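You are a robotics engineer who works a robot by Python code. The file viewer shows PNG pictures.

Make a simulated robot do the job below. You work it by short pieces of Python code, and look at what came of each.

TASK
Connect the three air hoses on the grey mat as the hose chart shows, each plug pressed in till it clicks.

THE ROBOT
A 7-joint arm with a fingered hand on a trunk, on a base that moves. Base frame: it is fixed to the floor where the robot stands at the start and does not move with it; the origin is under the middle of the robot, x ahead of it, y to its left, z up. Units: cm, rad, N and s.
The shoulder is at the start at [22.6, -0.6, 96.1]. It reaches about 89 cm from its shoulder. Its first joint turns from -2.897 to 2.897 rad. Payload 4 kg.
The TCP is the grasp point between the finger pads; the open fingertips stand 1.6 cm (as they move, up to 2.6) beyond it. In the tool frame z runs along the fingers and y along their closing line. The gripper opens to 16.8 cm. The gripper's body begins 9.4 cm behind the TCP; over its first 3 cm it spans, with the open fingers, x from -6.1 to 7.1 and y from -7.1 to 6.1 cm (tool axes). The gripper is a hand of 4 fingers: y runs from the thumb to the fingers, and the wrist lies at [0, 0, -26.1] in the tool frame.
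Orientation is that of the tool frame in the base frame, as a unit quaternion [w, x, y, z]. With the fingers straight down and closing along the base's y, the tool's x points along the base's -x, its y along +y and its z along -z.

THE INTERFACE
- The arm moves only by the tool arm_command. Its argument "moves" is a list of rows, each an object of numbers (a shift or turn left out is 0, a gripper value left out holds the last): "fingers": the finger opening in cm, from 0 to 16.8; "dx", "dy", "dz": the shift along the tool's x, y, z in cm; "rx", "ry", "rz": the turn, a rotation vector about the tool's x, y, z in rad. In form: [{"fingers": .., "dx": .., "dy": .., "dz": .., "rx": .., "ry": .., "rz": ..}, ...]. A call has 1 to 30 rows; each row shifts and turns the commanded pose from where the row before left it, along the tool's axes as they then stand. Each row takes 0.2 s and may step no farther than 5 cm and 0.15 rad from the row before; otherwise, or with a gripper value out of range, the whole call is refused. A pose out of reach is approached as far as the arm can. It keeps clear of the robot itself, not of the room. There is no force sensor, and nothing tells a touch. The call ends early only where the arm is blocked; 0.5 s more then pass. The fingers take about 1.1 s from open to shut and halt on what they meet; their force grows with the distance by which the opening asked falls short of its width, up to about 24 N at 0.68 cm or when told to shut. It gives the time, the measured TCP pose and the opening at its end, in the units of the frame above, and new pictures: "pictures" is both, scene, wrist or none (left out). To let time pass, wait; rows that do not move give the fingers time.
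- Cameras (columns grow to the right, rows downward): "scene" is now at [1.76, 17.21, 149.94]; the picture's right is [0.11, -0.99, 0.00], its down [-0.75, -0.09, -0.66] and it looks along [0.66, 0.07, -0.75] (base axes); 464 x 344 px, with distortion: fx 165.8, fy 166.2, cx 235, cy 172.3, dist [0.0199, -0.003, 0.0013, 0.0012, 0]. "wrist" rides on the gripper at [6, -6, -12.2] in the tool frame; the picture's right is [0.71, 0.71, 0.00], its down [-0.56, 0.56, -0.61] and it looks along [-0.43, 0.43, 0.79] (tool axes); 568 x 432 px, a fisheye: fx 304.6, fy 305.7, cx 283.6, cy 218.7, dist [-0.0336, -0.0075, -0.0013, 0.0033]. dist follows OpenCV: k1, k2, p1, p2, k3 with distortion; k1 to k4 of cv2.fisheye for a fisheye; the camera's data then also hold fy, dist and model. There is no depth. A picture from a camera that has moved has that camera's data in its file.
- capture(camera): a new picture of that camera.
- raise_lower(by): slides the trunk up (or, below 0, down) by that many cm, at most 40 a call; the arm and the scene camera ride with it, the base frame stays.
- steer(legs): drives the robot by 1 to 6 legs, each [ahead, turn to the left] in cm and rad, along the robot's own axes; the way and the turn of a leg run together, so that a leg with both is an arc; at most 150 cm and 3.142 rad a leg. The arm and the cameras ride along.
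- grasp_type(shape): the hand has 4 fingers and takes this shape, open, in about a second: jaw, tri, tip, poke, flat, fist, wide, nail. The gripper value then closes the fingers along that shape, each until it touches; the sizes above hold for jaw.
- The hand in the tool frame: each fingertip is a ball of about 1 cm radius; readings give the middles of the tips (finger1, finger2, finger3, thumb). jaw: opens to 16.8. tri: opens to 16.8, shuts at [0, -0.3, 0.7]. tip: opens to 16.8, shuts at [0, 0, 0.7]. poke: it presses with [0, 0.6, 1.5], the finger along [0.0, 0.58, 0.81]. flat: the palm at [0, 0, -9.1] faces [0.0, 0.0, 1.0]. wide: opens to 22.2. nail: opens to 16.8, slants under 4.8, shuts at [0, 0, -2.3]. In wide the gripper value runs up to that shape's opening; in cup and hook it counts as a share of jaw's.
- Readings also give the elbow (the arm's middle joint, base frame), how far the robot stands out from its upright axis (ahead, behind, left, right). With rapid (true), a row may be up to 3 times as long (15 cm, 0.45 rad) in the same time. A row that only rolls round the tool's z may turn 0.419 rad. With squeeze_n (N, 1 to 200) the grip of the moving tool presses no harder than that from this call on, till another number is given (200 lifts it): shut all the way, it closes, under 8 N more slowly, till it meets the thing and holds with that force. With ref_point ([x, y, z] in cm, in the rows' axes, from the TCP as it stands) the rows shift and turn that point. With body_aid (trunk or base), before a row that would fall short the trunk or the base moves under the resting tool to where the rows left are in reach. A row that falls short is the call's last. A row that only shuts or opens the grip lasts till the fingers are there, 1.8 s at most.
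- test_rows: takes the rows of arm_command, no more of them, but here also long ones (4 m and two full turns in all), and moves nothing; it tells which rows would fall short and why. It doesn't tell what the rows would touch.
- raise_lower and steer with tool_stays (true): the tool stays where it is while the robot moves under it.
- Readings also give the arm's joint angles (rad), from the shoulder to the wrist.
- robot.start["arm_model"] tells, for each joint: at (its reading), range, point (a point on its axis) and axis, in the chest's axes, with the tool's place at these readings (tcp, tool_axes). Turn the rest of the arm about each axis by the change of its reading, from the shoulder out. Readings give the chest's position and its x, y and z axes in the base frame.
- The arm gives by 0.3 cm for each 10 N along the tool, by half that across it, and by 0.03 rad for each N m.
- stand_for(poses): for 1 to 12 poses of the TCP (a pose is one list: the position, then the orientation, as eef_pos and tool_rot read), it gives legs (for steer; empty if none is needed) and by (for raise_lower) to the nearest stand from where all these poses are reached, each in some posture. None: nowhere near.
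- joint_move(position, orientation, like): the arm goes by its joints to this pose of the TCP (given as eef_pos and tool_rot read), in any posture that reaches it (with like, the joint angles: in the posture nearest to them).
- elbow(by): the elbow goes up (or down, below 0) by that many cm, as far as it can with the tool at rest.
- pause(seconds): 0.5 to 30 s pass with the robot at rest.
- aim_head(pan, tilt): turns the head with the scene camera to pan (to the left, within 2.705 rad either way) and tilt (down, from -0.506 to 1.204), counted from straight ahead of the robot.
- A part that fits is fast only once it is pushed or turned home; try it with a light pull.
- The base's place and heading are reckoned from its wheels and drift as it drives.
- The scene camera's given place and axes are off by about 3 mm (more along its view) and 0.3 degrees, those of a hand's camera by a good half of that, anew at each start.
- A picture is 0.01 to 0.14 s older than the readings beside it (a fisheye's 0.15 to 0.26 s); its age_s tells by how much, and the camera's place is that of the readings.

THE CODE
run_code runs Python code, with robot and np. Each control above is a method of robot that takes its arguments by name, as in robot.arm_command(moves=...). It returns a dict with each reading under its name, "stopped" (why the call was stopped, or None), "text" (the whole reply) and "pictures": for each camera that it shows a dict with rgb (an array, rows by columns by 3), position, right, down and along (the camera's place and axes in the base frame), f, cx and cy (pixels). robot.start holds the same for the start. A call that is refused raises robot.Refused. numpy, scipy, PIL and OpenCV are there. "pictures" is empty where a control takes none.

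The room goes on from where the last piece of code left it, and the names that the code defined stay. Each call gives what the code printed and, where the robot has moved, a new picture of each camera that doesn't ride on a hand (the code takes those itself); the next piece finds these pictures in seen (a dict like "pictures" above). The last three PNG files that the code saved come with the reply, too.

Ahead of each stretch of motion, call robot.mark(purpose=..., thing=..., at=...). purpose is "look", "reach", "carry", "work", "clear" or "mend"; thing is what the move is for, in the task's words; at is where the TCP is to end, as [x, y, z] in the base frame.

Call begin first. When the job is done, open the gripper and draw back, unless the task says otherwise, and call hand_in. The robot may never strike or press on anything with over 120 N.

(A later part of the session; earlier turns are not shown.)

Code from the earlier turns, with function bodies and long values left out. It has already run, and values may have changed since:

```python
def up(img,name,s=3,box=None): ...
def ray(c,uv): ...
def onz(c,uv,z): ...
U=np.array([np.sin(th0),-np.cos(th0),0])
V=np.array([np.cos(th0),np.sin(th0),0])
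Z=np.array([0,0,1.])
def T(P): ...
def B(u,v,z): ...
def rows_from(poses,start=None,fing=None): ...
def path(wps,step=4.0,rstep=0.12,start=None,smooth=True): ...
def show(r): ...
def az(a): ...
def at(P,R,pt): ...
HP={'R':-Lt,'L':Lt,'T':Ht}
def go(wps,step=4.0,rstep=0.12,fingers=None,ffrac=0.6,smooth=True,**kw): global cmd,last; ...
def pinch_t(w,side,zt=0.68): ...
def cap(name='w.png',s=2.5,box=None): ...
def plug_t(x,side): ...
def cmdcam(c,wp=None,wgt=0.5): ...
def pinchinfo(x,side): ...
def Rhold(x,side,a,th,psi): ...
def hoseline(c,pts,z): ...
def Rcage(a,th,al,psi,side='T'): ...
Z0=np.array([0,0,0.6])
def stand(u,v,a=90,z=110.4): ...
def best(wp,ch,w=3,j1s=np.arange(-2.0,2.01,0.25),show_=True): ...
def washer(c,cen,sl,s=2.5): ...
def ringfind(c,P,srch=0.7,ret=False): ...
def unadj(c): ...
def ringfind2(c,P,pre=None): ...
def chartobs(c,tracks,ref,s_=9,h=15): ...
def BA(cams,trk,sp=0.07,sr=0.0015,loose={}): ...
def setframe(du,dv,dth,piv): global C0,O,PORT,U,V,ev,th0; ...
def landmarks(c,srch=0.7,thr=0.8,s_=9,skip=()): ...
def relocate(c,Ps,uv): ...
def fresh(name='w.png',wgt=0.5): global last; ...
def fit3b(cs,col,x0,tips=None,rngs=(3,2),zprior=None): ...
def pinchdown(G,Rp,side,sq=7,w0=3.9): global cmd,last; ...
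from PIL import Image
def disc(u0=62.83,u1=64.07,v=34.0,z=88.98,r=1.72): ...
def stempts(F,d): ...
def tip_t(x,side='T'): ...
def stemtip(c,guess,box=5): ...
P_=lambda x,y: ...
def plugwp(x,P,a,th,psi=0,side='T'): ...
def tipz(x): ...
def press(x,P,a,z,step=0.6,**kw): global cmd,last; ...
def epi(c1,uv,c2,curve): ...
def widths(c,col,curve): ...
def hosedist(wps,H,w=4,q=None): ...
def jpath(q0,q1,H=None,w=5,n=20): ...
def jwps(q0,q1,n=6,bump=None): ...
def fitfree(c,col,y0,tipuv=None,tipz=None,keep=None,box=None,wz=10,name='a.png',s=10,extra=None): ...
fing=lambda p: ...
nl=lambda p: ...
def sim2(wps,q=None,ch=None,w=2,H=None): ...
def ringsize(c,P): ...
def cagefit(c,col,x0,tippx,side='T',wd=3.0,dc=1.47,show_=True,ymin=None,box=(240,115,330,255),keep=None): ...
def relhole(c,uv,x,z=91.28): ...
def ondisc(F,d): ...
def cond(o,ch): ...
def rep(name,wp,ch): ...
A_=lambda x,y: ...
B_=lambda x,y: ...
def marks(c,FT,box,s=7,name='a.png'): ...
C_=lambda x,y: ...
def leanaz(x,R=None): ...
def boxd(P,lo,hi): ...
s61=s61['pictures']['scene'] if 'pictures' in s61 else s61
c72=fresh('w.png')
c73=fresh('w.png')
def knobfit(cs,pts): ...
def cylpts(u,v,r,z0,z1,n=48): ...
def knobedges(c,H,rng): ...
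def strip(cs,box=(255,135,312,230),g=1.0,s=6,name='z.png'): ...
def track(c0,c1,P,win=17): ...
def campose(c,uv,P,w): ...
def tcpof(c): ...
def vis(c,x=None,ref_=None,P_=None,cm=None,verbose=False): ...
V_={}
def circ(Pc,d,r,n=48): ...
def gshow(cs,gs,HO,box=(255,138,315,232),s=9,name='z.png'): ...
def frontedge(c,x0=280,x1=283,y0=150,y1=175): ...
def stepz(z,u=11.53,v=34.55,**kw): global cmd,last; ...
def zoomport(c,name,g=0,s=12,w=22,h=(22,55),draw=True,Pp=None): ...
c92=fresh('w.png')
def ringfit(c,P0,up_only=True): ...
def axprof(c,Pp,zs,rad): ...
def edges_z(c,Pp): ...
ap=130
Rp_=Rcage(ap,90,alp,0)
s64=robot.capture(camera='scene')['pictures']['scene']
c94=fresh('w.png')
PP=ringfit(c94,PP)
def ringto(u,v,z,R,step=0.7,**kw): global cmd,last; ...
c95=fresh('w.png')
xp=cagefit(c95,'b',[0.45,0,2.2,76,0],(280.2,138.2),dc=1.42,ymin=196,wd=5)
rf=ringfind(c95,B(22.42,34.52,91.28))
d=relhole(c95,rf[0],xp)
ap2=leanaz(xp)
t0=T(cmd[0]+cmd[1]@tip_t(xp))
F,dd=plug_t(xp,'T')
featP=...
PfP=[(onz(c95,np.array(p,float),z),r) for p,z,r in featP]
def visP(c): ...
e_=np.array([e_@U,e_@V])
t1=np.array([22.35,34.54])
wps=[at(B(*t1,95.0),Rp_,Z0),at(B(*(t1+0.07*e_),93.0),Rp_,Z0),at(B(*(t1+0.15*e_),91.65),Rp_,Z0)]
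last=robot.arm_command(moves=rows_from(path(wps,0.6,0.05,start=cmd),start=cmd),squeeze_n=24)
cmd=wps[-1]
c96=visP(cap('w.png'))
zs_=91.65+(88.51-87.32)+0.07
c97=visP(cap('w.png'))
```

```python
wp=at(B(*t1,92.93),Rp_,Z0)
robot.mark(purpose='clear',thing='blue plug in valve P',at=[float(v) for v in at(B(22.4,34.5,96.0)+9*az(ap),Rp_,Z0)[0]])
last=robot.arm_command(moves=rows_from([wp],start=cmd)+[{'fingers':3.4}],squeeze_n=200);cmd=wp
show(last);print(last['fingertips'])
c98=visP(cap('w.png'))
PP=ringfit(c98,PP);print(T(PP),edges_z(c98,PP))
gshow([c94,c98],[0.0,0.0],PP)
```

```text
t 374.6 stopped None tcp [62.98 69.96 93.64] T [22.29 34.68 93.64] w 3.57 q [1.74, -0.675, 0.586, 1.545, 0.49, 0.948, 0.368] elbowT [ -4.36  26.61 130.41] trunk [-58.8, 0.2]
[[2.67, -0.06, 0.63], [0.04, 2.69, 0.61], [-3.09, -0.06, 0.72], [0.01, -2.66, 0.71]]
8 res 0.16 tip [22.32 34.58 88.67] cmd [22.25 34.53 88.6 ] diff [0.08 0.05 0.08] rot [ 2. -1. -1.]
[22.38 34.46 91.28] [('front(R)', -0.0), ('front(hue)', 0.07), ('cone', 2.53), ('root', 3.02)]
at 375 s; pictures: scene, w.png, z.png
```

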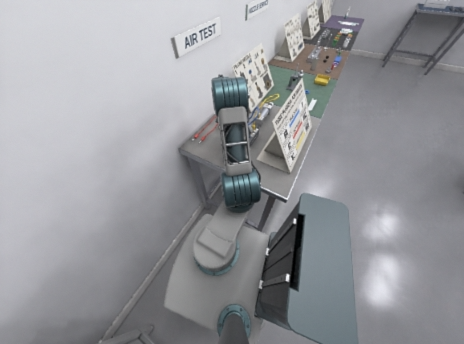

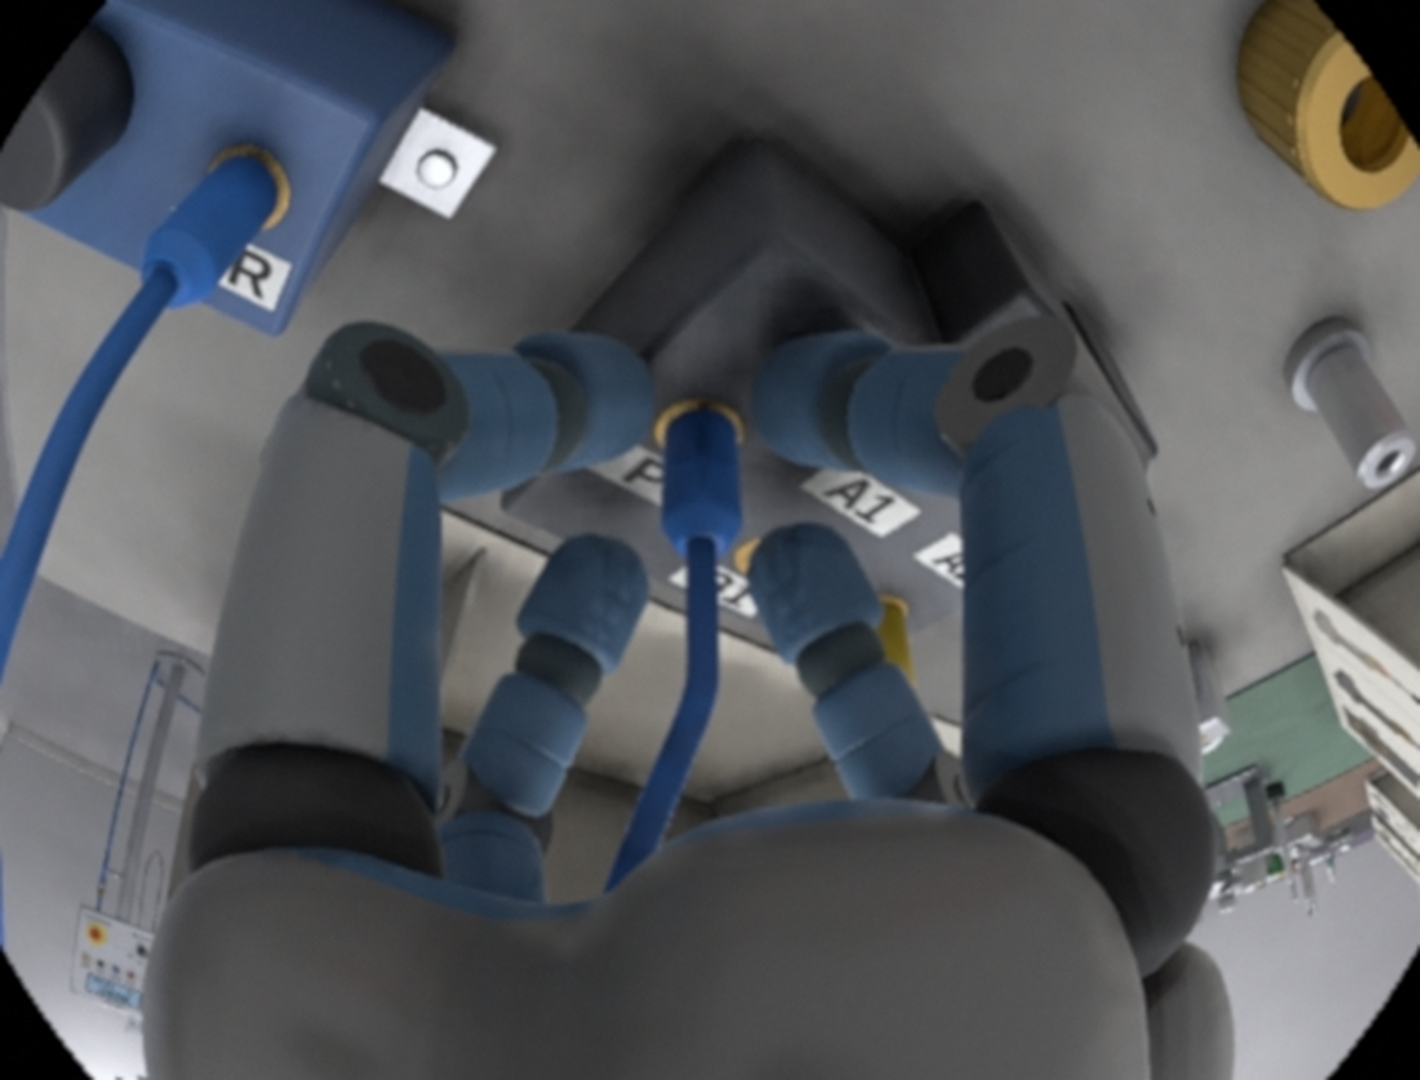

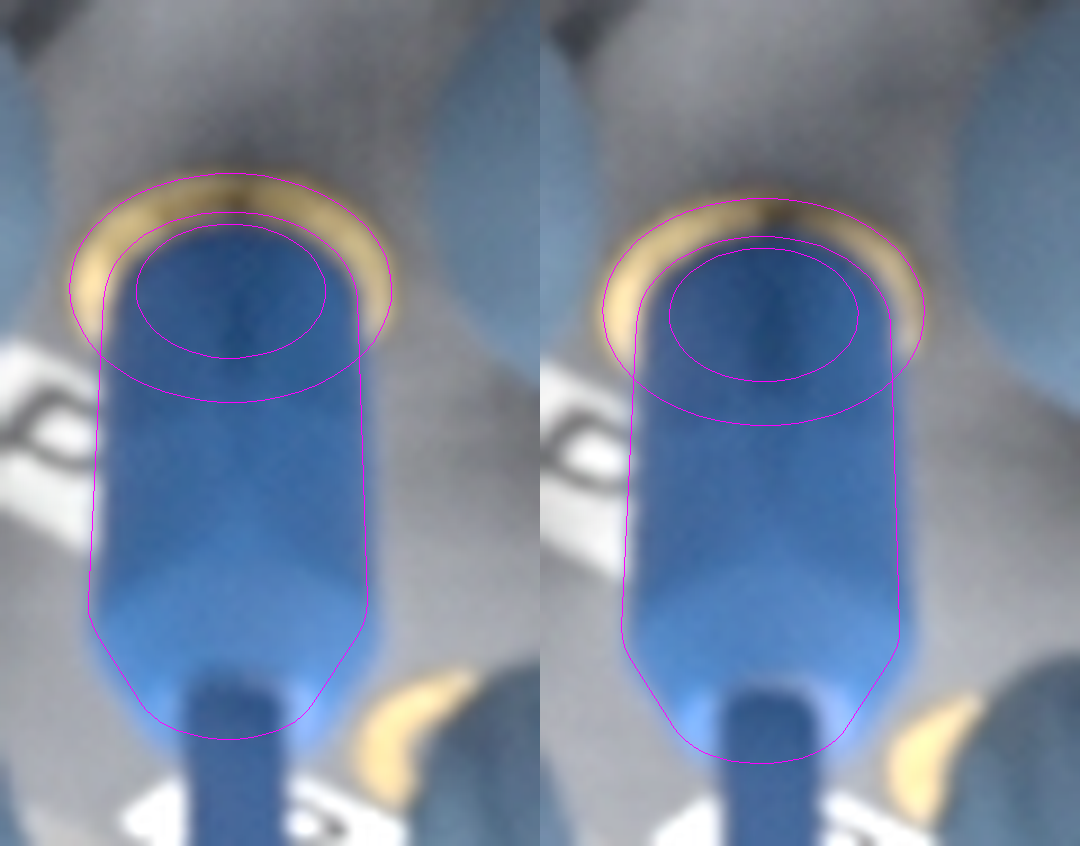

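```python
Image.fromarray(np.concatenate([zoomport(c97,'B2',0,draw=False,w=18,h=(14,40),s=14),zoomport(c97,'B2',0,Pp=ringfit(c97,B(31.2,32.1,91.28)),w=18,h=(14,40),s=14),zoomport(V_['c89'],'B2',0,Pp=ringfit(V_['c89'],B(31.2,32.1,91.28)),w=18,h=(14,40),s=14)],1)).save('z3.png')
print(HP.keys())
xe=np.array([0.5,0,2.1,74,0.])
for st in [(38.9,-28.4,92),(45,-28.4,92)]:
    ch=stand(*st);print('stand',st)
    for nm,(u_,v_) in (('A2',(31.22,37.14)),('PULL',(57.28,34.4))):
        for a_ in (0,45,135,180,225,270,315):
            rep('%s %d'%(nm,a_),plugwp(xe,B(u_,v_,88.5),a_,90),ch)
    rep('edge',at(B(68,-5,83),Rcage(270,45,56,0),Z0),ch)
```

```text
dict_keys(['R', 'L', 'T'])
stand (38.9, -28.4, 92)
   A2 0 n 7 [ 0.    0.13  0.58  1.55 -0.51  0.97 -2.02] marg 0.96 sv 7.6 (7.9, 'chart1', 'J5')
   A2 45 n 1 [ 0.    0.11  0.86  1.09 -0.84  1.33 -2.41] marg 0.59 sv 1.4 (6.9, 'chart1', 'fore')
   A2 135 none
   A2 180 n 5 [-0.25 -0.03  0.66  1.42  0.58  1.08  0.59] marg 0.88 sv 6.0 (7.3, 'chart1', 'J5')
   A2 225 n 9 [-1.    1.02  0.68  1.38  0.31  0.86 -0.24] marg 1.03 sv 9.0 (4.1, 'chart1', 'J5')
   A2 270 n 11 [-0.75  0.9   0.48  1.71 -0.04  0.68 -0.87] marg 0.86 sv 10.8 (4.3, 'chart1', 'J5')
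   A2 315 n 11 [-0.75  1.06  0.6   1.52 -0.37  0.85 -1.55] marg 1.04 sv 10.0 (4.3, 'chart1', 'J5')
   PULL 0 n 5 [ 0.5   0.05  0.71  1.34 -0.64  1.16 -2.29] marg 0.71 sv 4.8 (7.3, 'chart1', 'J5')
   PULL 45 n 1 [0.25 0.07 1.09 0.67 1.12 1.72 1.73] marg 0.29 sv 3.7 (1.6, 'chart1', 'J4')
   PULL 135 n 3 [ 0.25 -0.1   0.76  1.25  0.69  1.23  0.81] marg 0.77 sv 3.6 (4.9, 'chart2', 'cam')
   PULL 180 n 8 [-0.25  0.59  0.61  1.5   0.44  0.9   0.12] marg 1.03 sv 8.3 (6.8, 'chart1', 'J5')
   PULL 225 n 11 [-0.5   1.05  0.57  1.56  0.1   0.74 -0.59] marg 1.01 sv 10.4 (4.1, 'chart1', 'J5')
   PULL 270 n 10 [-0.5   1.23  0.61  1.49 -0.26  0.81 -1.27] marg 1.08 sv 10.6 (3.2, 'chart1', 'cam')
   PULL 315 n 9 [ 1.   -0.67  0.59  1.54 -0.38  0.85 -1.56] marg 1.03 sv 8.9 (4.8, 'chart1', 'J5')
   edge n 10 [-0.25  1.62  0.53  2.05  0.23  0.6  -2.24] marg 0.51 sv 12.8 (27.3, 'legs', 'link1')
stand (45, -28.4, 92)
   A2 0 n 7 [ 0.   -0.02  0.59  1.53 -0.49  0.94 -1.9 ] marg 0.98 sv 7.6 (8.3, 'chart1', 'J5')
   A2 45 n 1 [ 0.    0.01  0.95  0.93 -1.05  1.34 -2.1 ] marg 0.42 sv 0.5 (5.0, 'chart1', 'J4')
   A2 135 none
   A2 180 n 4 [-0.5   0.17  0.76  1.25  0.68  1.15  0.54] marg 0.79 sv 4.4 (6.9, 'chart1', 'J5')
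   A2 225 n 8 [-0.75  0.56  0.58  1.55  0.35  0.83 -0.06] marg 1.01 sv 8.9 (4.4, 'chart1', 'J5')
   A2 270 n 11 [ 0.5  -1.01  0.56  1.58  0.2   0.76 -0.39] marg 0.99 sv 10.6 (4.0, 'chart1', 'J5')
   A2 315 n 11 [ 0.75 -1.12  0.67  1.38 -0.15  0.82 -1.04] marg 1.03 sv 9.7 (4.7, 'chart1', 'J5')
   PULL 0 n 6 [ 0.5  -0.09  0.62  1.5  -0.56  1.07 -2.25] marg 0.76 sv 6.7 (8.0, 'chart1', 'J5')
   PULL 45 n 2 [0.   0.27 1.08 0.69 1.28 1.72 1.61] marg 0.18 sv 4.4 (1.7, 'chart1', 'J4')
   PULL 135 n 4 [0.   0.11 0.72 1.32 0.64 1.22 0.9 ] marg 0.79 sv 4.5 (4.9, 'chart2', 'cam')
   PULL 180 n 8 [-0.5   0.77  0.64  1.45  0.47  0.93  0.16] marg 1.00 sv 8.2 (6.6, 'chart1', 'J5')
   PULL 225 n 11 [-0.5   0.91  0.47  1.71  0.14  0.69 -0.48] marg 0.85 sv 10.7 (4.4, 'chart1', 'J5')
   PULL 270 n 11 [ 1.25 -1.29  0.58  1.53  0.03  0.75 -0.73] marg 1.04 sv 10.9 (3.2, 'chart1', 'cam')
   PULL 315 n 10 [ 1.25 -1.12  0.68  1.38 -0.34  0.88 -1.39] marg 1.03 sv 9.0 (5.2, 'chart1', 'J5')
   edge n 7 [-0.5   1.8   0.48  2.14  0.22  0.57 -2.17] marg 0.43 sv 13.1 (29.0, 'pusher', 'palm')
at 375 s; pictures: z3.png
```

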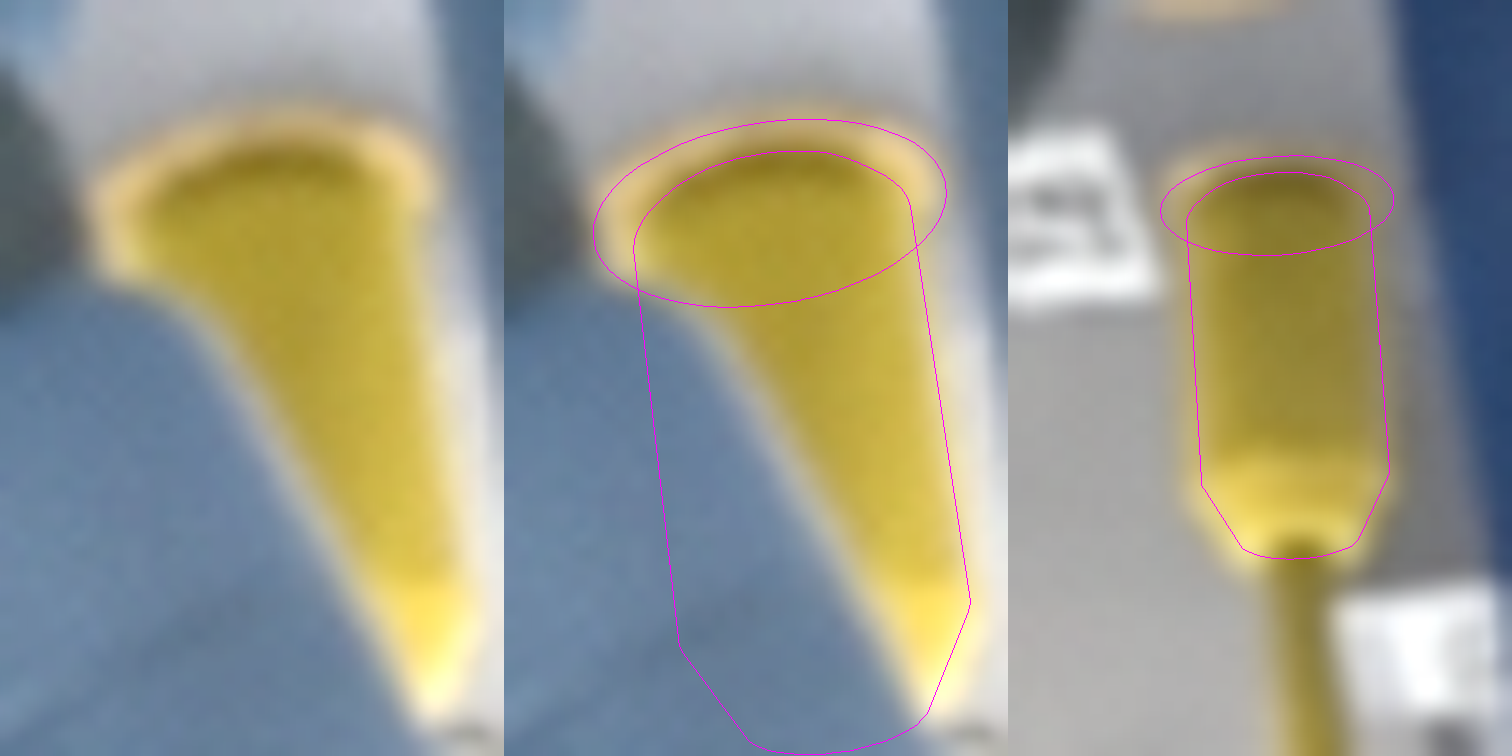

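```python
up(c92['rgb'],'z.png',10,(395,0,465,90))
yr=fitfree(c92,'r',[12.3,56.4,87.26,180,0],tipuv=np.array([410.0,12.0]),extra=lambda F,d:[10*((F-1.5*d)[2]-87.26)],box=(395,0,465,90))
for c in (c72,c73,V_['c89']):
    y2=fitfree(c,'r',yr,extra=lambda F,d:[10*((F-1.5*d)[2]-87.26),20*d[2]],name='tmp.jpg')
hs=[(443,72),(458,108),(461,130),(475,152),(478,180),(490,188),(508,180),(516,160),(508,135),(503,105),(484,50)]
print(np.array([T(onz(c92,np.array(p,float),86.78)) for p in hs]))
```

```text
plug [ 12.05  56.54  87.22 180.37   0.98] tip [ 9.2  56.52 87.17] rear [15.   56.56 87.27] res 0.51 87
plug [ 12.23  56.39  87.41 189.22  -6.86] tip [ 9.44 55.93 87.75] rear [15.12 56.85 87.05] res 0.39 71
plug [ 12.14  56.18  87.49 193.41 -10.06] tip [ 9.41 55.53 87.99] rear [14.97 56.85 86.98] res 0.50 72
plug [ 12.21  56.21  87.43 191.04  -7.67] tip [ 9.44 55.67 87.81] rear [15.08 56.77 87.04] res 0.41 70
[[16.06 56.74 86.78]
 [20.84 56.74 86.78]
 [23.93 56.18 86.78]
 [28.39 56.99 86.78]
 [34.08 56.32 86.78]
 [37.24 57.83 86.78]
 [37.34 60.97 86.78]
 [33.64 62.67 86.78]
 [28.17 61.95 86.78]
 [23.25 62.06 86.78]
 [15.8  61.62 86.78]]
at 375 s; pictures: z.png, a.png
```

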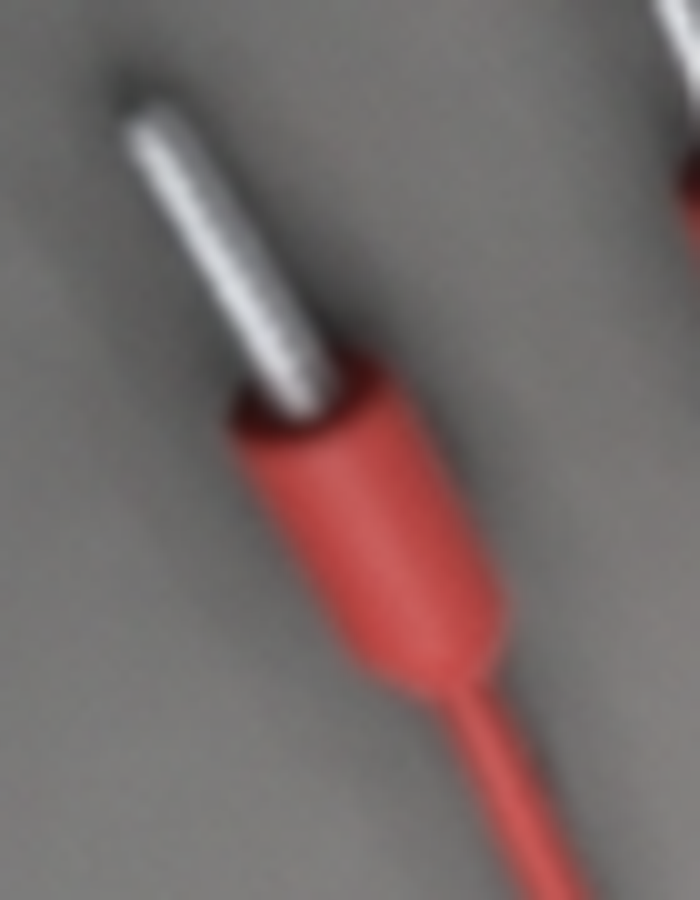

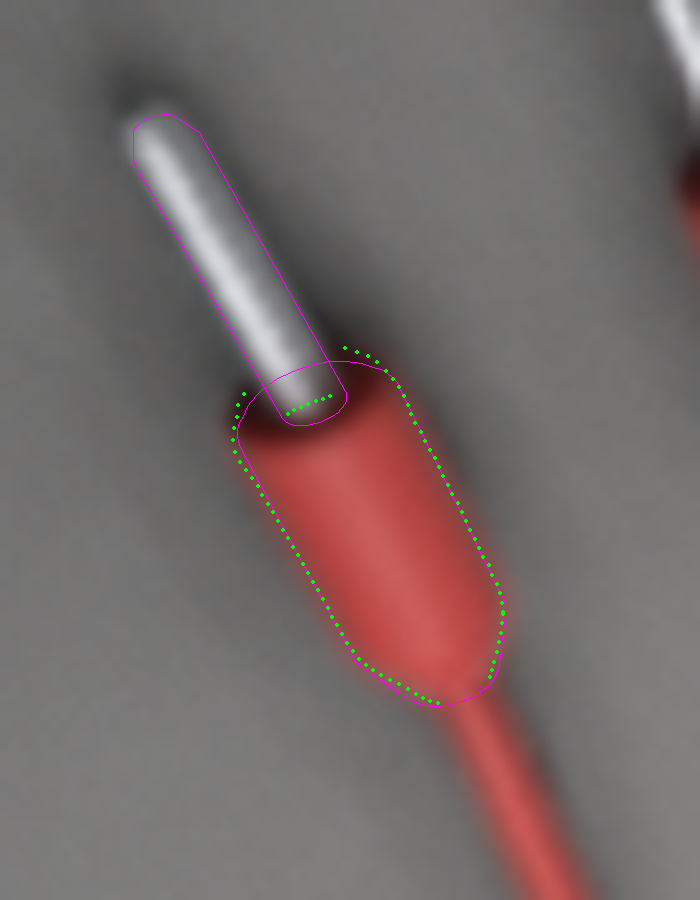

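```python
Gp=B(13.95,56.5,87.45)
for alq in (10,15,20):
    Rq=Rcage(180,0,alq,0);print('alpha',alq)
    wps=[at(B(22.4,34.5,94.6)+2.0*az(ap),Rp_,Z0),at(B(22.4,34.5,97)+9*az(ap),Rp_,Z0),at(B(12,50,97),Rcage(165,90,88,0),Z0),at(Gp+4*Z,Rq,pinch_t(3.9,'T')),at(Gp,Rq,pinch_t(3.9,'T')),at(B(4,55,88.8),Rq,pinch_t(2.3,'T')),at(B(-7,52,86),Rq,pinch_t(2.3,'T'))]
    q=sim2(wps,w=4,H=[[(11.65,34.45,91.3),(11.65,34.45,99)]])
```

```text
alpha 10
[21.  36.2 95.2] q [ 1.71 -0.69  0.55  1.54  0.53  0.99  0.37] err 0.00 marg 0.94 sv 8.1 dq 0.02 [(1.7, 'valve', 'dist'), (2.3, 'hose', 'prox'), (3.8, 'reg', 'dist')]
[16.5 41.5 97.6] q [ 1.61 -0.74  0.5   1.54  0.61  1.08  0.43] err 0.01 marg 0.86 sv 7.3 dq 0.03 [(2.6, 'hose', 'prox'), (2.8, 'valve', 'dist'), (3.8, 'reg', 'dist')]
[12.  50.  97.6] q [ 1.63 -0.75  0.52  1.45  0.08  1.16  0.27] err 0.01 marg 0.85 sv 7.4 dq 0.05 [(3.9, 'hose', 'dist'), (6.4, 'valve', 'dist'), (6.5, 'reg', 'dist')]
[12.1 56.5 92.5] q [ 1.39 -0.36  0.89  1.03 -0.49  1.33  0.4 ] err 0.01 marg 0.68 sv 3.6 dq 0.12 [(4.1, 'wall', 'J6'), (5.3, 'table', 'dist'), (9.0, 'valve', 'dist')]
[12.1 56.5 88.5] q [ 1.45 -0.45  0.95  1.06 -0.37  1.24  0.31] err 0.01 marg 0.68 sv 3.9 dq 0.04 [(1.3, 'table', 'dist'), (3.9, 'wall', 'J6'), (6.9, 'legs', 'dist')]
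[ 2.7 55.  89.7] q [ 1.59 -0.76  0.69  1.49 -0.29  1.05  0.39] err 0.02 marg 0.76 sv 5.8 dq 0.10 [(1.4, 'table', 'dist'), (4.0, 'wall', 'J6'), (6.7, 'legs', 'dist')]
[-8.3 52.  86.9] q [ 1.65 -1.05  0.52  1.89 -0.23  0.79  0.52] err 0.02 marg 0.67 sv 9.4 dq 0.07 [(1.1, 'table', 'dist'), (5.8, 'wall', 'J6'), (6.3, 'legs', 'dist')]
alpha 15
[21.  36.2 95.2] q [ 1.71 -0.69  0.55  1.54  0.53  0.99  0.37] err 0.00 marg 0.94 sv 8.1 dq 0.02 [(1.7, 'valve', 'dist'), (2.3, 'hose', 'prox'), (3.8, 'reg', 'dist')]
[16.5 41.5 97.6] q [ 1.61 -0.74  0.5   1.54  0.61  1.08  0.43] err 0.01 marg 0.86 sv 7.3 dq 0.03 [(2.6, 'hose', 'prox'), (2.8, 'valve', 'dist'), (3.8, 'reg', 'dist')]
[12.  50.  97.6] q [ 1.63 -0.75  0.52  1.45  0.08  1.16  0.27] err 0.01 marg 0.85 sv 7.4 dq 0.05 [(3.9, 'hose', 'dist'), (6.4, 'valve', 'dist'), (6.5, 'reg', 'dist')]
[12.2 56.5 92.6] q [ 1.04  0.19  0.99  0.88 -0.92  1.42  0.64] err 0.83 marg 0.53 sv 0.0 dq 0.41 [(4.7, 'wall', 'prox'), (5.0, 'table', 'dist'), (8.9, 'ring', 'prox')]
[12.2 56.5 88.6] q [ 1.22 -0.07  1.06  0.89 -0.76  1.36  0.55] err 0.64 marg 0.52 sv 0.0 dq 0.13 [(1.2, 'table', 'dist'), (4.3, 'wall', 'prox'), (6.9, 'ring', 'prox')]
[ 2.8 55.  89.8] q [ 1.58 -0.69  0.76  1.39 -0.47  1.13  0.49] err 0.02 marg 0.61 sv 2.6 dq 0.17 [(1.3, 'table', 'dist'), (4.4, 'wall', 'prox'), (6.5, 'legs', 'dist')]
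[-8.2 52.  87. ] q [ 1.69 -1.02  0.58  1.81 -0.35  0.84  0.55] err 0.02 marg 0.75 sv 7.8 dq 0.08 [(0.9, 'table', 'dist'), (6.0, 'wall', 'prox'), (6.1, 'legs', 'dist')]
alpha 20
[21.  36.2 95.2] q [ 1.71 -0.69  0.55  1.54  0.53  0.99  0.37] err 0.00 marg 0.94 sv 8.1 dq 0.02 [(1.7, 'valve', 'dist'), (2.3, 'hose', 'prox'), (3.8, 'reg', 'dist')]
[16.5 41.5 97.6] q [ 1.61 -0.74  0.5   1.54  0.61  1.08  0.43] err 0.01 marg 0.86 sv 7.3 dq 0.03 [(2.6, 'hose', 'prox'), (2.8, 'valve', 'dist'), (3.8, 'reg', 'dist')]
[12.  50.  97.6] q [ 1.63 -0.75  0.52  1.45  0.08  1.16  0.27] err 0.01 marg 0.85 sv 7.4 dq 0.05 [(3.9, 'hose', 'dist'), (6.4, 'valve', 'dist'), (6.5, 'reg', 'dist')]
[12.3 56.5 92.8] q [ 1.05  0.21  0.99  0.91 -1.02  1.39  0.71] err 2.83 marg 0.45 sv 0.6 dq 0.30 [(4.4, 'table', 'dist'), (5.6, 'wall', 'prox'), (8.6, 'valve', 'prox')]
[12.3 56.5 88.8] q [ 1.05  0.21  1.1   0.84 -0.97  1.38  0.66] err 2.65 marg 0.46 sv 0.6 dq 0.04 [(0.8, 'table', 'dist'), (5.2, 'wall', 'prox'), (7.1, 'legs', 'dist')]
[ 2.9 55.  89.9] q [ 0.46  0.93  1.13  0.79 -1.44  1.45  1.  ] err 1.36 marg 0.03 sv 0.2 dq 0.29 [(0.9, 'table', 'dist'), (4.9, 'wall', 'prox'), (6.4, 'legs', 'dist')]
[-8.1 52.  87.1] q [-0.31  1.75  1.24  0.68 -1.46  1.46  0.98] err 0.02 marg 0.00 sv 5.5 dq 0.16 [(0.7, 'table', 'dist'), (6.0, 'legs', 'dist'), (6.0, 'wall', 'prox')]
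at 375 s; pictures: none, as the robot has not moved
```

```python
def onv(c,uv,v):
    o=c['position'];d=ray(c,np.array(uv,float));d=np.array(d).reshape(-1)[:3];t=(v-T(o)[1])/(d@V);return T(o+t*d)
for p in [(515,108),(665,50),(663,105),(535,175)]: print(onv(s61,np.array(p)/3,65.5))
print([T(onz(s64,np.array(p,float),86.3)) for p in [(150+175/6,50+592/6),(287,200)]])
alq=8;Rq=Rcage(180,0,alq,0)
wps=[at(B(22.4,34.5,94.8)+2.0*az(ap),Rp_,Z0),at(B(22.4,34.5,97)+9*az(ap),Rp_,Z0),at(B(12,50,96),Rcage(165,90,86,0),Z0),at(Gp+3.2*Z,Rq,pinch_t(3.9,'T'))]
q=sim2(wps+[at(Gp,Rq,pinch_t(3.9,'T'))],w=4)
```

```text
[ 17.65  65.5  133.15]
[ 54.77  65.5  132.14]
[ 53.22  65.5  125.16]
[ 18.28  65.5  125.35]
[array([ 0.69, 64.09, 86.3 ]), array([-0.29, -0.31, 86.3 ])]
[21.  36.2 95.4] q [ 1.71 -0.69  0.55  1.54  0.53  1.    0.37] err 0.00 marg 0.93 sv 8.0 dq 0.03 [(1.8, 'valve', 'dist'), (3.8, 'reg', 'dist'), (7.0, 'table', 'dist')]
[16.5 41.5 97.6] q [ 1.61 -0.74  0.5   1.54  0.61  1.08  0.43] err 0.01 marg 0.86 sv 7.3 dq 0.03 [(2.9, 'valve', 'dist'), (4.0, 'reg', 'dist'), (8.1, 'table', 'dist')]
[12.  50.  96.6] q [ 1.63 -0.78  0.52  1.49  0.14  1.1   0.25] err 0.01 marg 0.88 sv 7.4 dq 0.04 [(6.2, 'valve', 'dist'), (6.5, 'reg', 'dist'), (9.2, 'wall', 'J6')]
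[12.  56.5 91.6] q [ 1.46 -0.47  0.87  1.09 -0.33  1.27  0.3 ] err 0.02 marg 0.74 sv 5.3 dq 0.09 [(3.8, 'wall', 'J6'), (4.5, 'table', 'dist'), (8.5, 'valve', 'dist')]
[12.  56.5 88.4] q [ 1.48 -0.51  0.92  1.11 -0.27  1.2   0.25] err 0.00 marg 0.75 sv 5.8 dq 0.04 [(1.3, 'table', 'dist'), (3.7, 'wall', 'J6'), (6.7, 'legs', 'dist')]
at 375 s; pictures: none, as the robot has not moved
```

```python
go(wps[:2],step=2.5,rstep=0.1,fingers=4.6,ffrac=0.4)
robot.mark(purpose='reach',thing='first plug of the red hose',at=[float(v) for v in at(Gp,Rq,pinch_t(3.9,'T'))[0]])
go(wps[2:],step=2.5,rstep=0.12,fingers=3.9)
c99=fresh('w.png')
s65=robot.capture(camera='scene')['pictures']['scene'];up(s65['rgb'],'s.png',6,(150,50,330,200))
```

```text
t 376.2 stopped None tcp [66.79 77.92 97.75] T [16.52 41.36 97.75] w 4.49 q [1.635, -0.766, 0.499, 1.538, 0.611, 1.08, 0.428] elbowT [ -7.97  29.18 131.92] trunk [-58.8, 0.2]
  errT [ 0.02 -0.16  0.17] [ 0. -0.  0.] tips [[3.19, -0.02, 0.72], [-0.05, 3.32, 0.59], [-3.31, 0.02, 0.67], [0.03, -3.17, 0.68]]
t 378.6 stopped None tcp [78.81 87.97 91.67] T [12.13 56.4  91.67] w 3.84 q [1.454, -0.464, 0.869, 1.079, -0.342, 1.283, 0.304] elbowT [ -1.97  35.58 124.63] trunk [-58.8, 0.2]
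  errT [ 0.08 -0.1   0.07] [2. 6. 0.] tips [[2.94, 0.04, 0.76], [-0.01, 2.8, 0.67], [-2.84, 0.03, 0.69], [-0.03, -2.92, 0.71]]
at 379 s; pictures: scene, w.png, s.png
```

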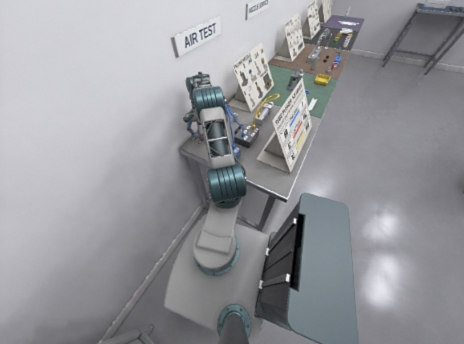

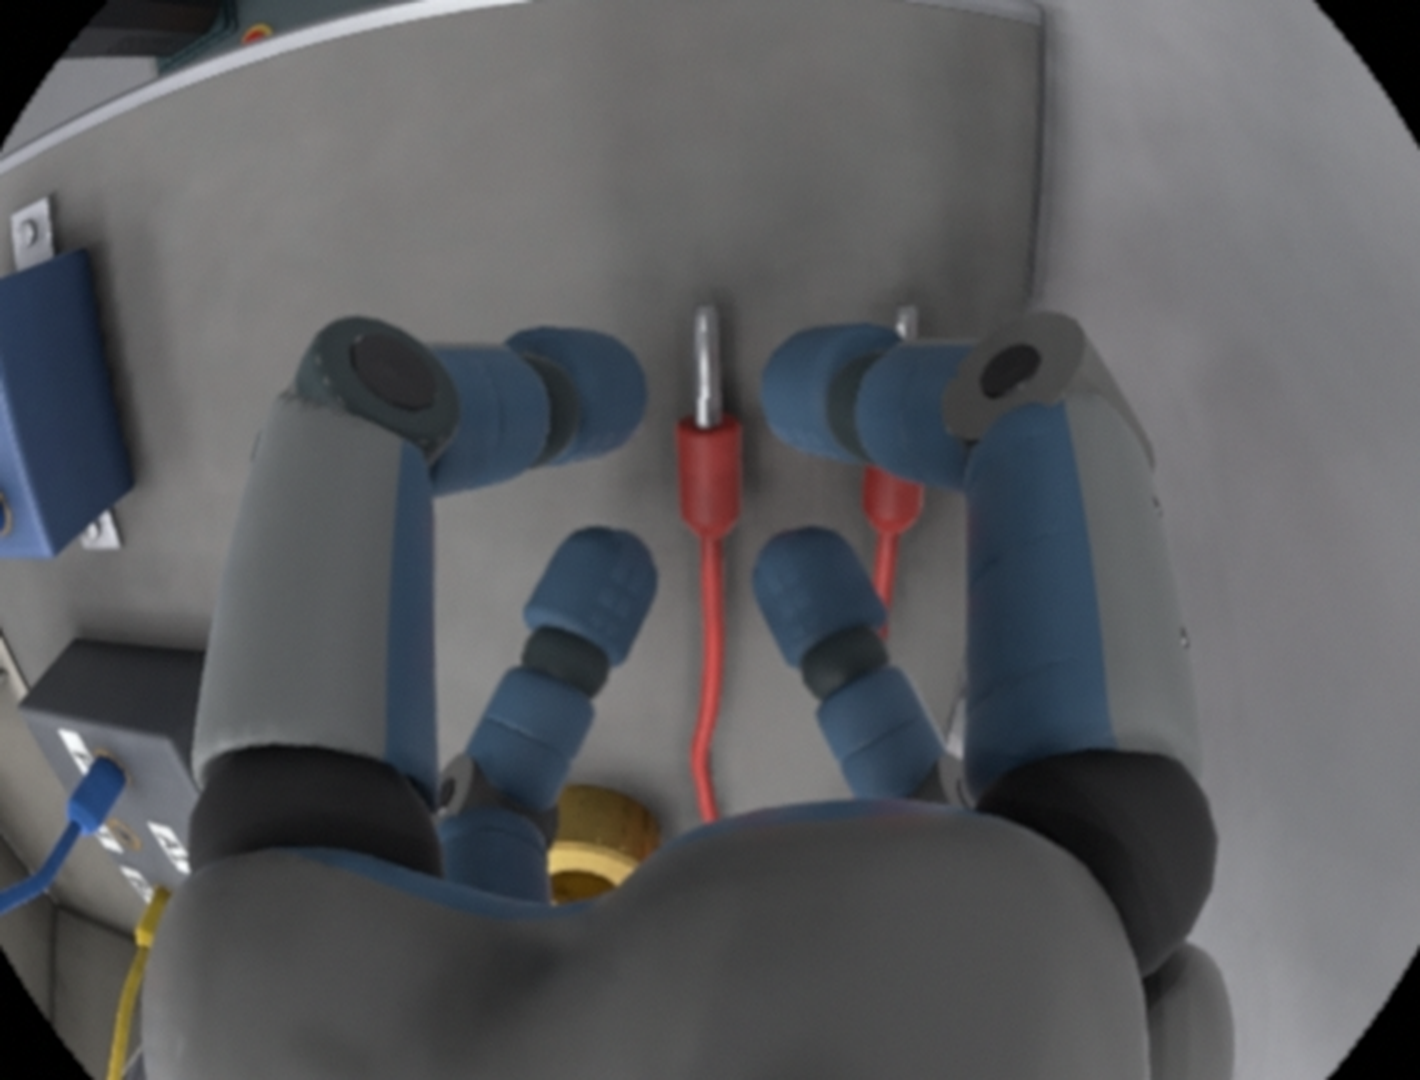

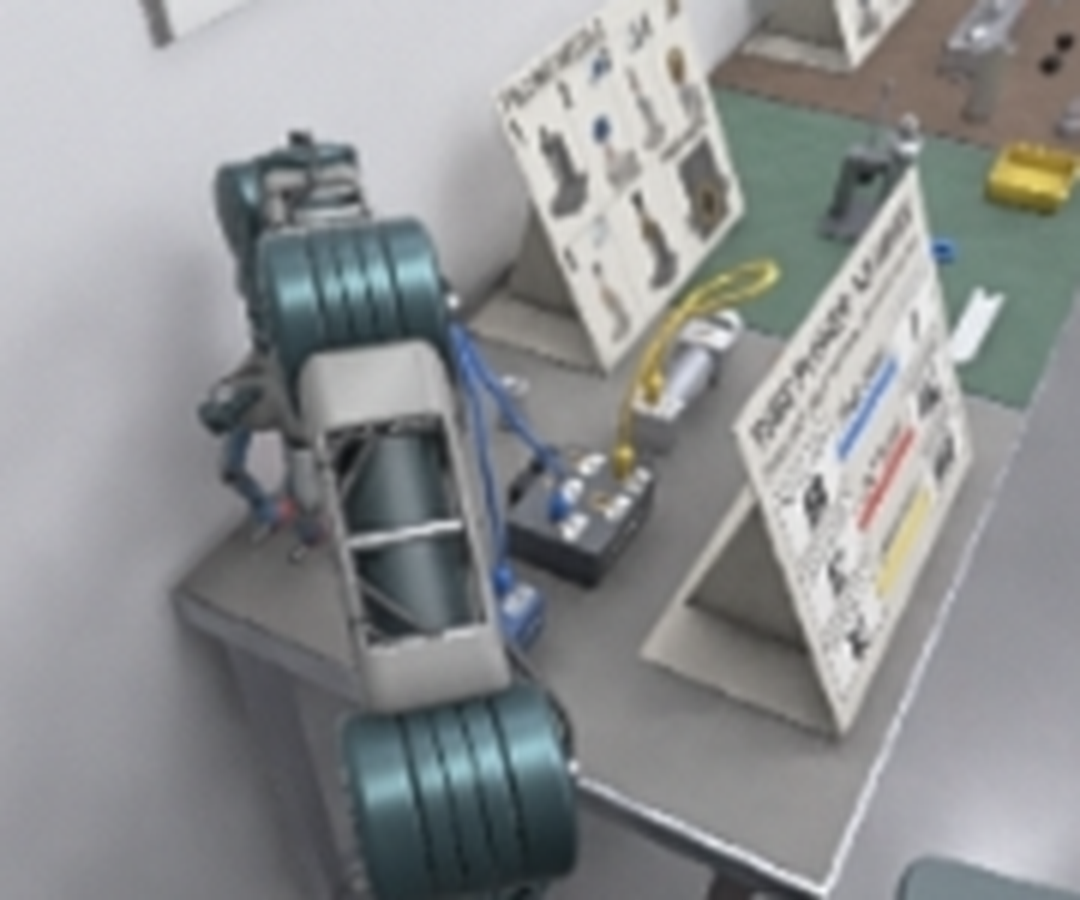

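```python
yr=fitfree(c99,'r',yr,tipuv=np.array([282.2,123.0]),extra=lambda F,d:[10*((F-1.5*d)[2]-87.26)],box=(250,110,320,230),s=8)
p,R=tcpof(c99);off=T(p)-T(cmd[0]);print('off',off)
```

```text
plug [ 12.07  56.44  86.7  180.82  20.06] tip [ 9.39 56.4  85.72] rear [14.84 56.47 87.71] res 0.53 123
off [ 0.06 -0.13  0.02]
at 379 s; pictures: a.png
```

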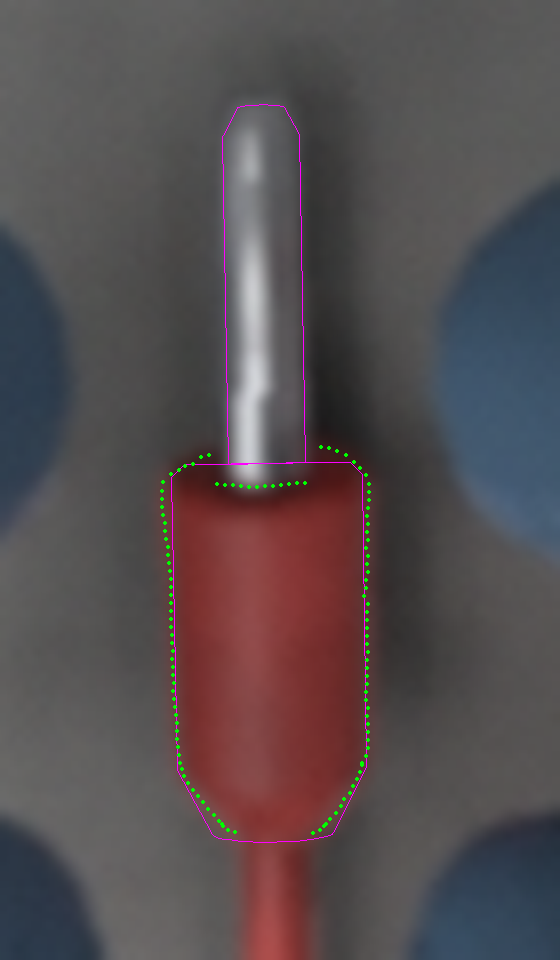

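```python
Gp=B(13.8,56.57,87.3)
pinchdown(Gp,Rq,'T',sq=8)
c100=cap('w.png')
up(np.clip(c100['rgb']*1.4,0,255).astype(np.uint8),'z.png',7,(225,130,345,280))
```

```text
t 380.3 stopped None tcp [78.8  88.09 88.48] T [12.01 56.44 88.48] w 3.84 q [1.471, -0.499, 0.913, 1.115, -0.278, 1.203, 0.253] elbowT [ -2.4   36.   123.69] trunk [-58.8, 0.2]
  errT [ 0.11 -0.13  0.09] [ 1.  3. -3.] tips [[2.94, 0.04, 0.76], [-0.01, 2.8, 0.67], [-2.84, 0.03, 0.69], [-0.03, -2.92, 0.71]]
t 382.7 stopped None tcp [79.17 87.72 88.08] T [12.5  56.63 88.08] w 2.17 q [1.464, -0.485, 0.93, 1.093, -0.272, 1.206, 0.241] elbowT [ -1.7   36.13 123.17] trunk [-58.8, 0.2]
[[1.17, 0.08, 0.28], [0.0, 2.02, 0.48], [-2.07, -0.08, 0.44], [-0.01, -1.32, 0.42]]
[[11.7  57.51 87.91]
 [13.85 58.06 87.41]
 [13.83 55.11 87.45]
 [11.52 55.69 87.79]] [12.44 56.57 87.94]
at 383 s; pictures: scene, w.png, z.png
```

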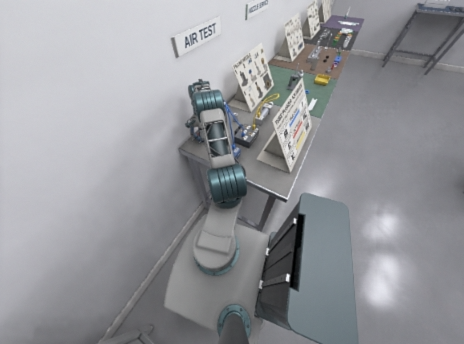

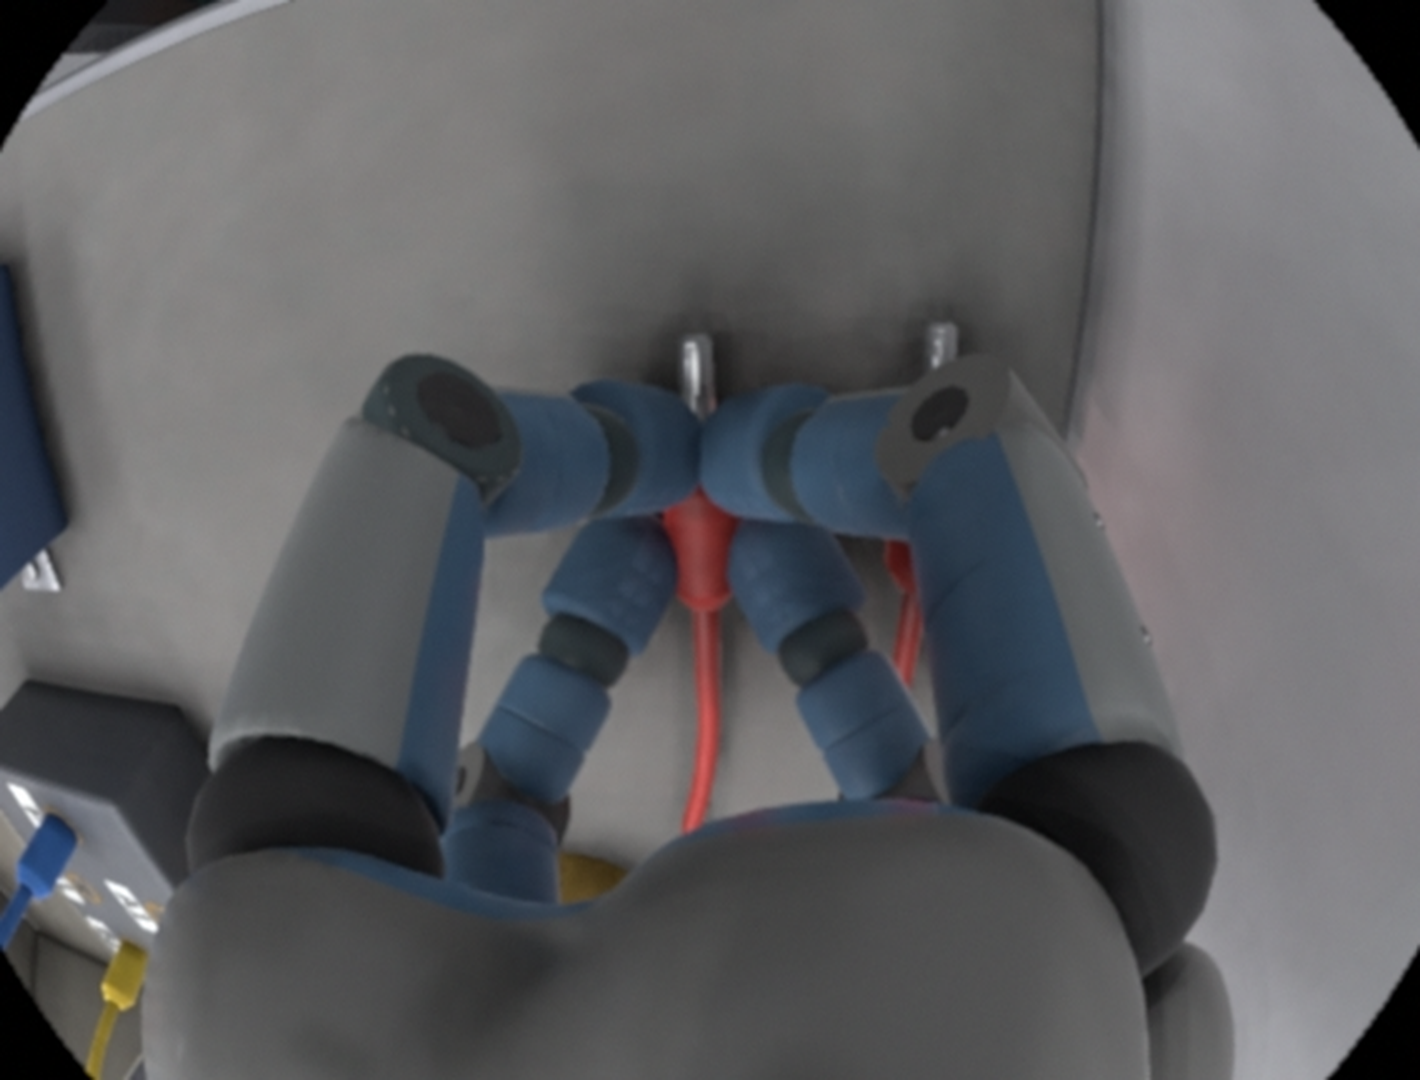

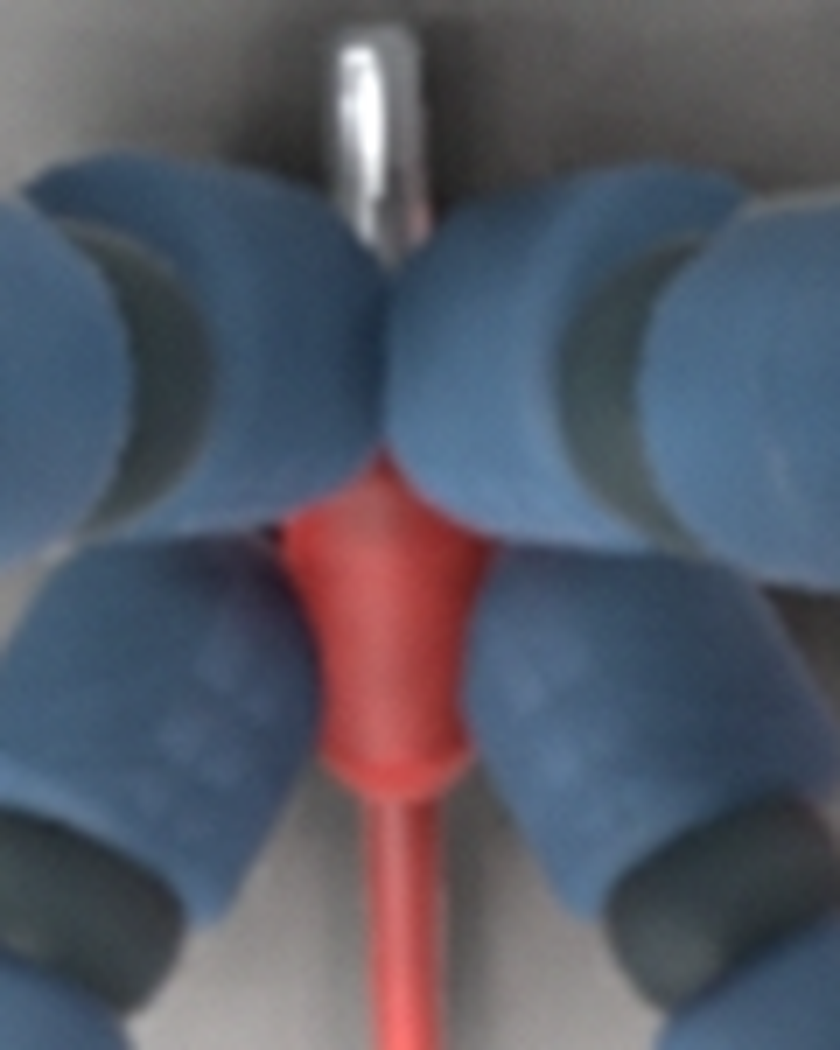

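```python
pt=pinch_t(2.3,'T',0.56)
robot.mark(purpose='carry',thing='first plug of the red hose out over the table edge for a firm grip',at=[float(v) for v in at(B(-8,53,85.5),Rq,pt)[0]])
wps=[at(B(13.6,56.55,88.0),Rq,pt),at(B(10,56.2,88.5),Rq,pt),at(B(0.5,54.8,88.3),Rcage(184,0,alq,0),pt)]
q=sim2(wps,w=2)
go(wps,step=1.6,rstep=0.1,squeeze_n=10)
c101=cap('w.png')
s66=robot.capture(camera='scene')['pictures']['scene'];up(s66['rgb'],'s.png',6,(150,50,330,200))
```

```text
[12.2 56.6 88.8] q [ 1.46 -0.48  0.92  1.1  -0.28  1.21  0.25] err 0.01 marg 0.75 sv 6.1 dq 0.01 [(1.7, 'table', 'dist'), (3.7, 'wall', 'J6'), (7.1, 'legs', 'dist')]
[ 8.6 56.2 89.3] q [ 1.51 -0.6   0.81  1.27 -0.25  1.14  0.28] err 0.00 marg 0.83 sv 6.9 dq 0.09 [(2.0, 'table', 'dist'), (3.9, 'wall', 'J6'), (7.1, 'legs', 'dist')]
[-0.9 54.7 89.1] q [ 1.59 -0.86  0.61  1.64 -0.2   0.97  0.33] err 0.02 marg 0.89 sv 8.0 dq 0.08 [(2.0, 'table', 'dist'), (4.2, 'wall', 'J6'), (6.6, 'legs', 'dist')]
t 385.2 stopped None tcp [72.01 99.15 89.03] T [-0.84 54.64 89.03] w 2.0 q [1.632, -0.915, 0.625, 1.613, -0.204, 0.976, 0.349] elbowT [ -8.67  33.04 129.55] trunk [-58.8, 0.2]
  errT [ 0.01 -0.06 -0.03] [-0.  4. -4.] tips [[1.09, 0.0, 0.25], [-0.04, 1.88, 0.48], [-1.99, 0.01, 0.51], [0.0, -1.22, 0.38]]
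at 385 s; pictures: scene, w.png, s.png
```

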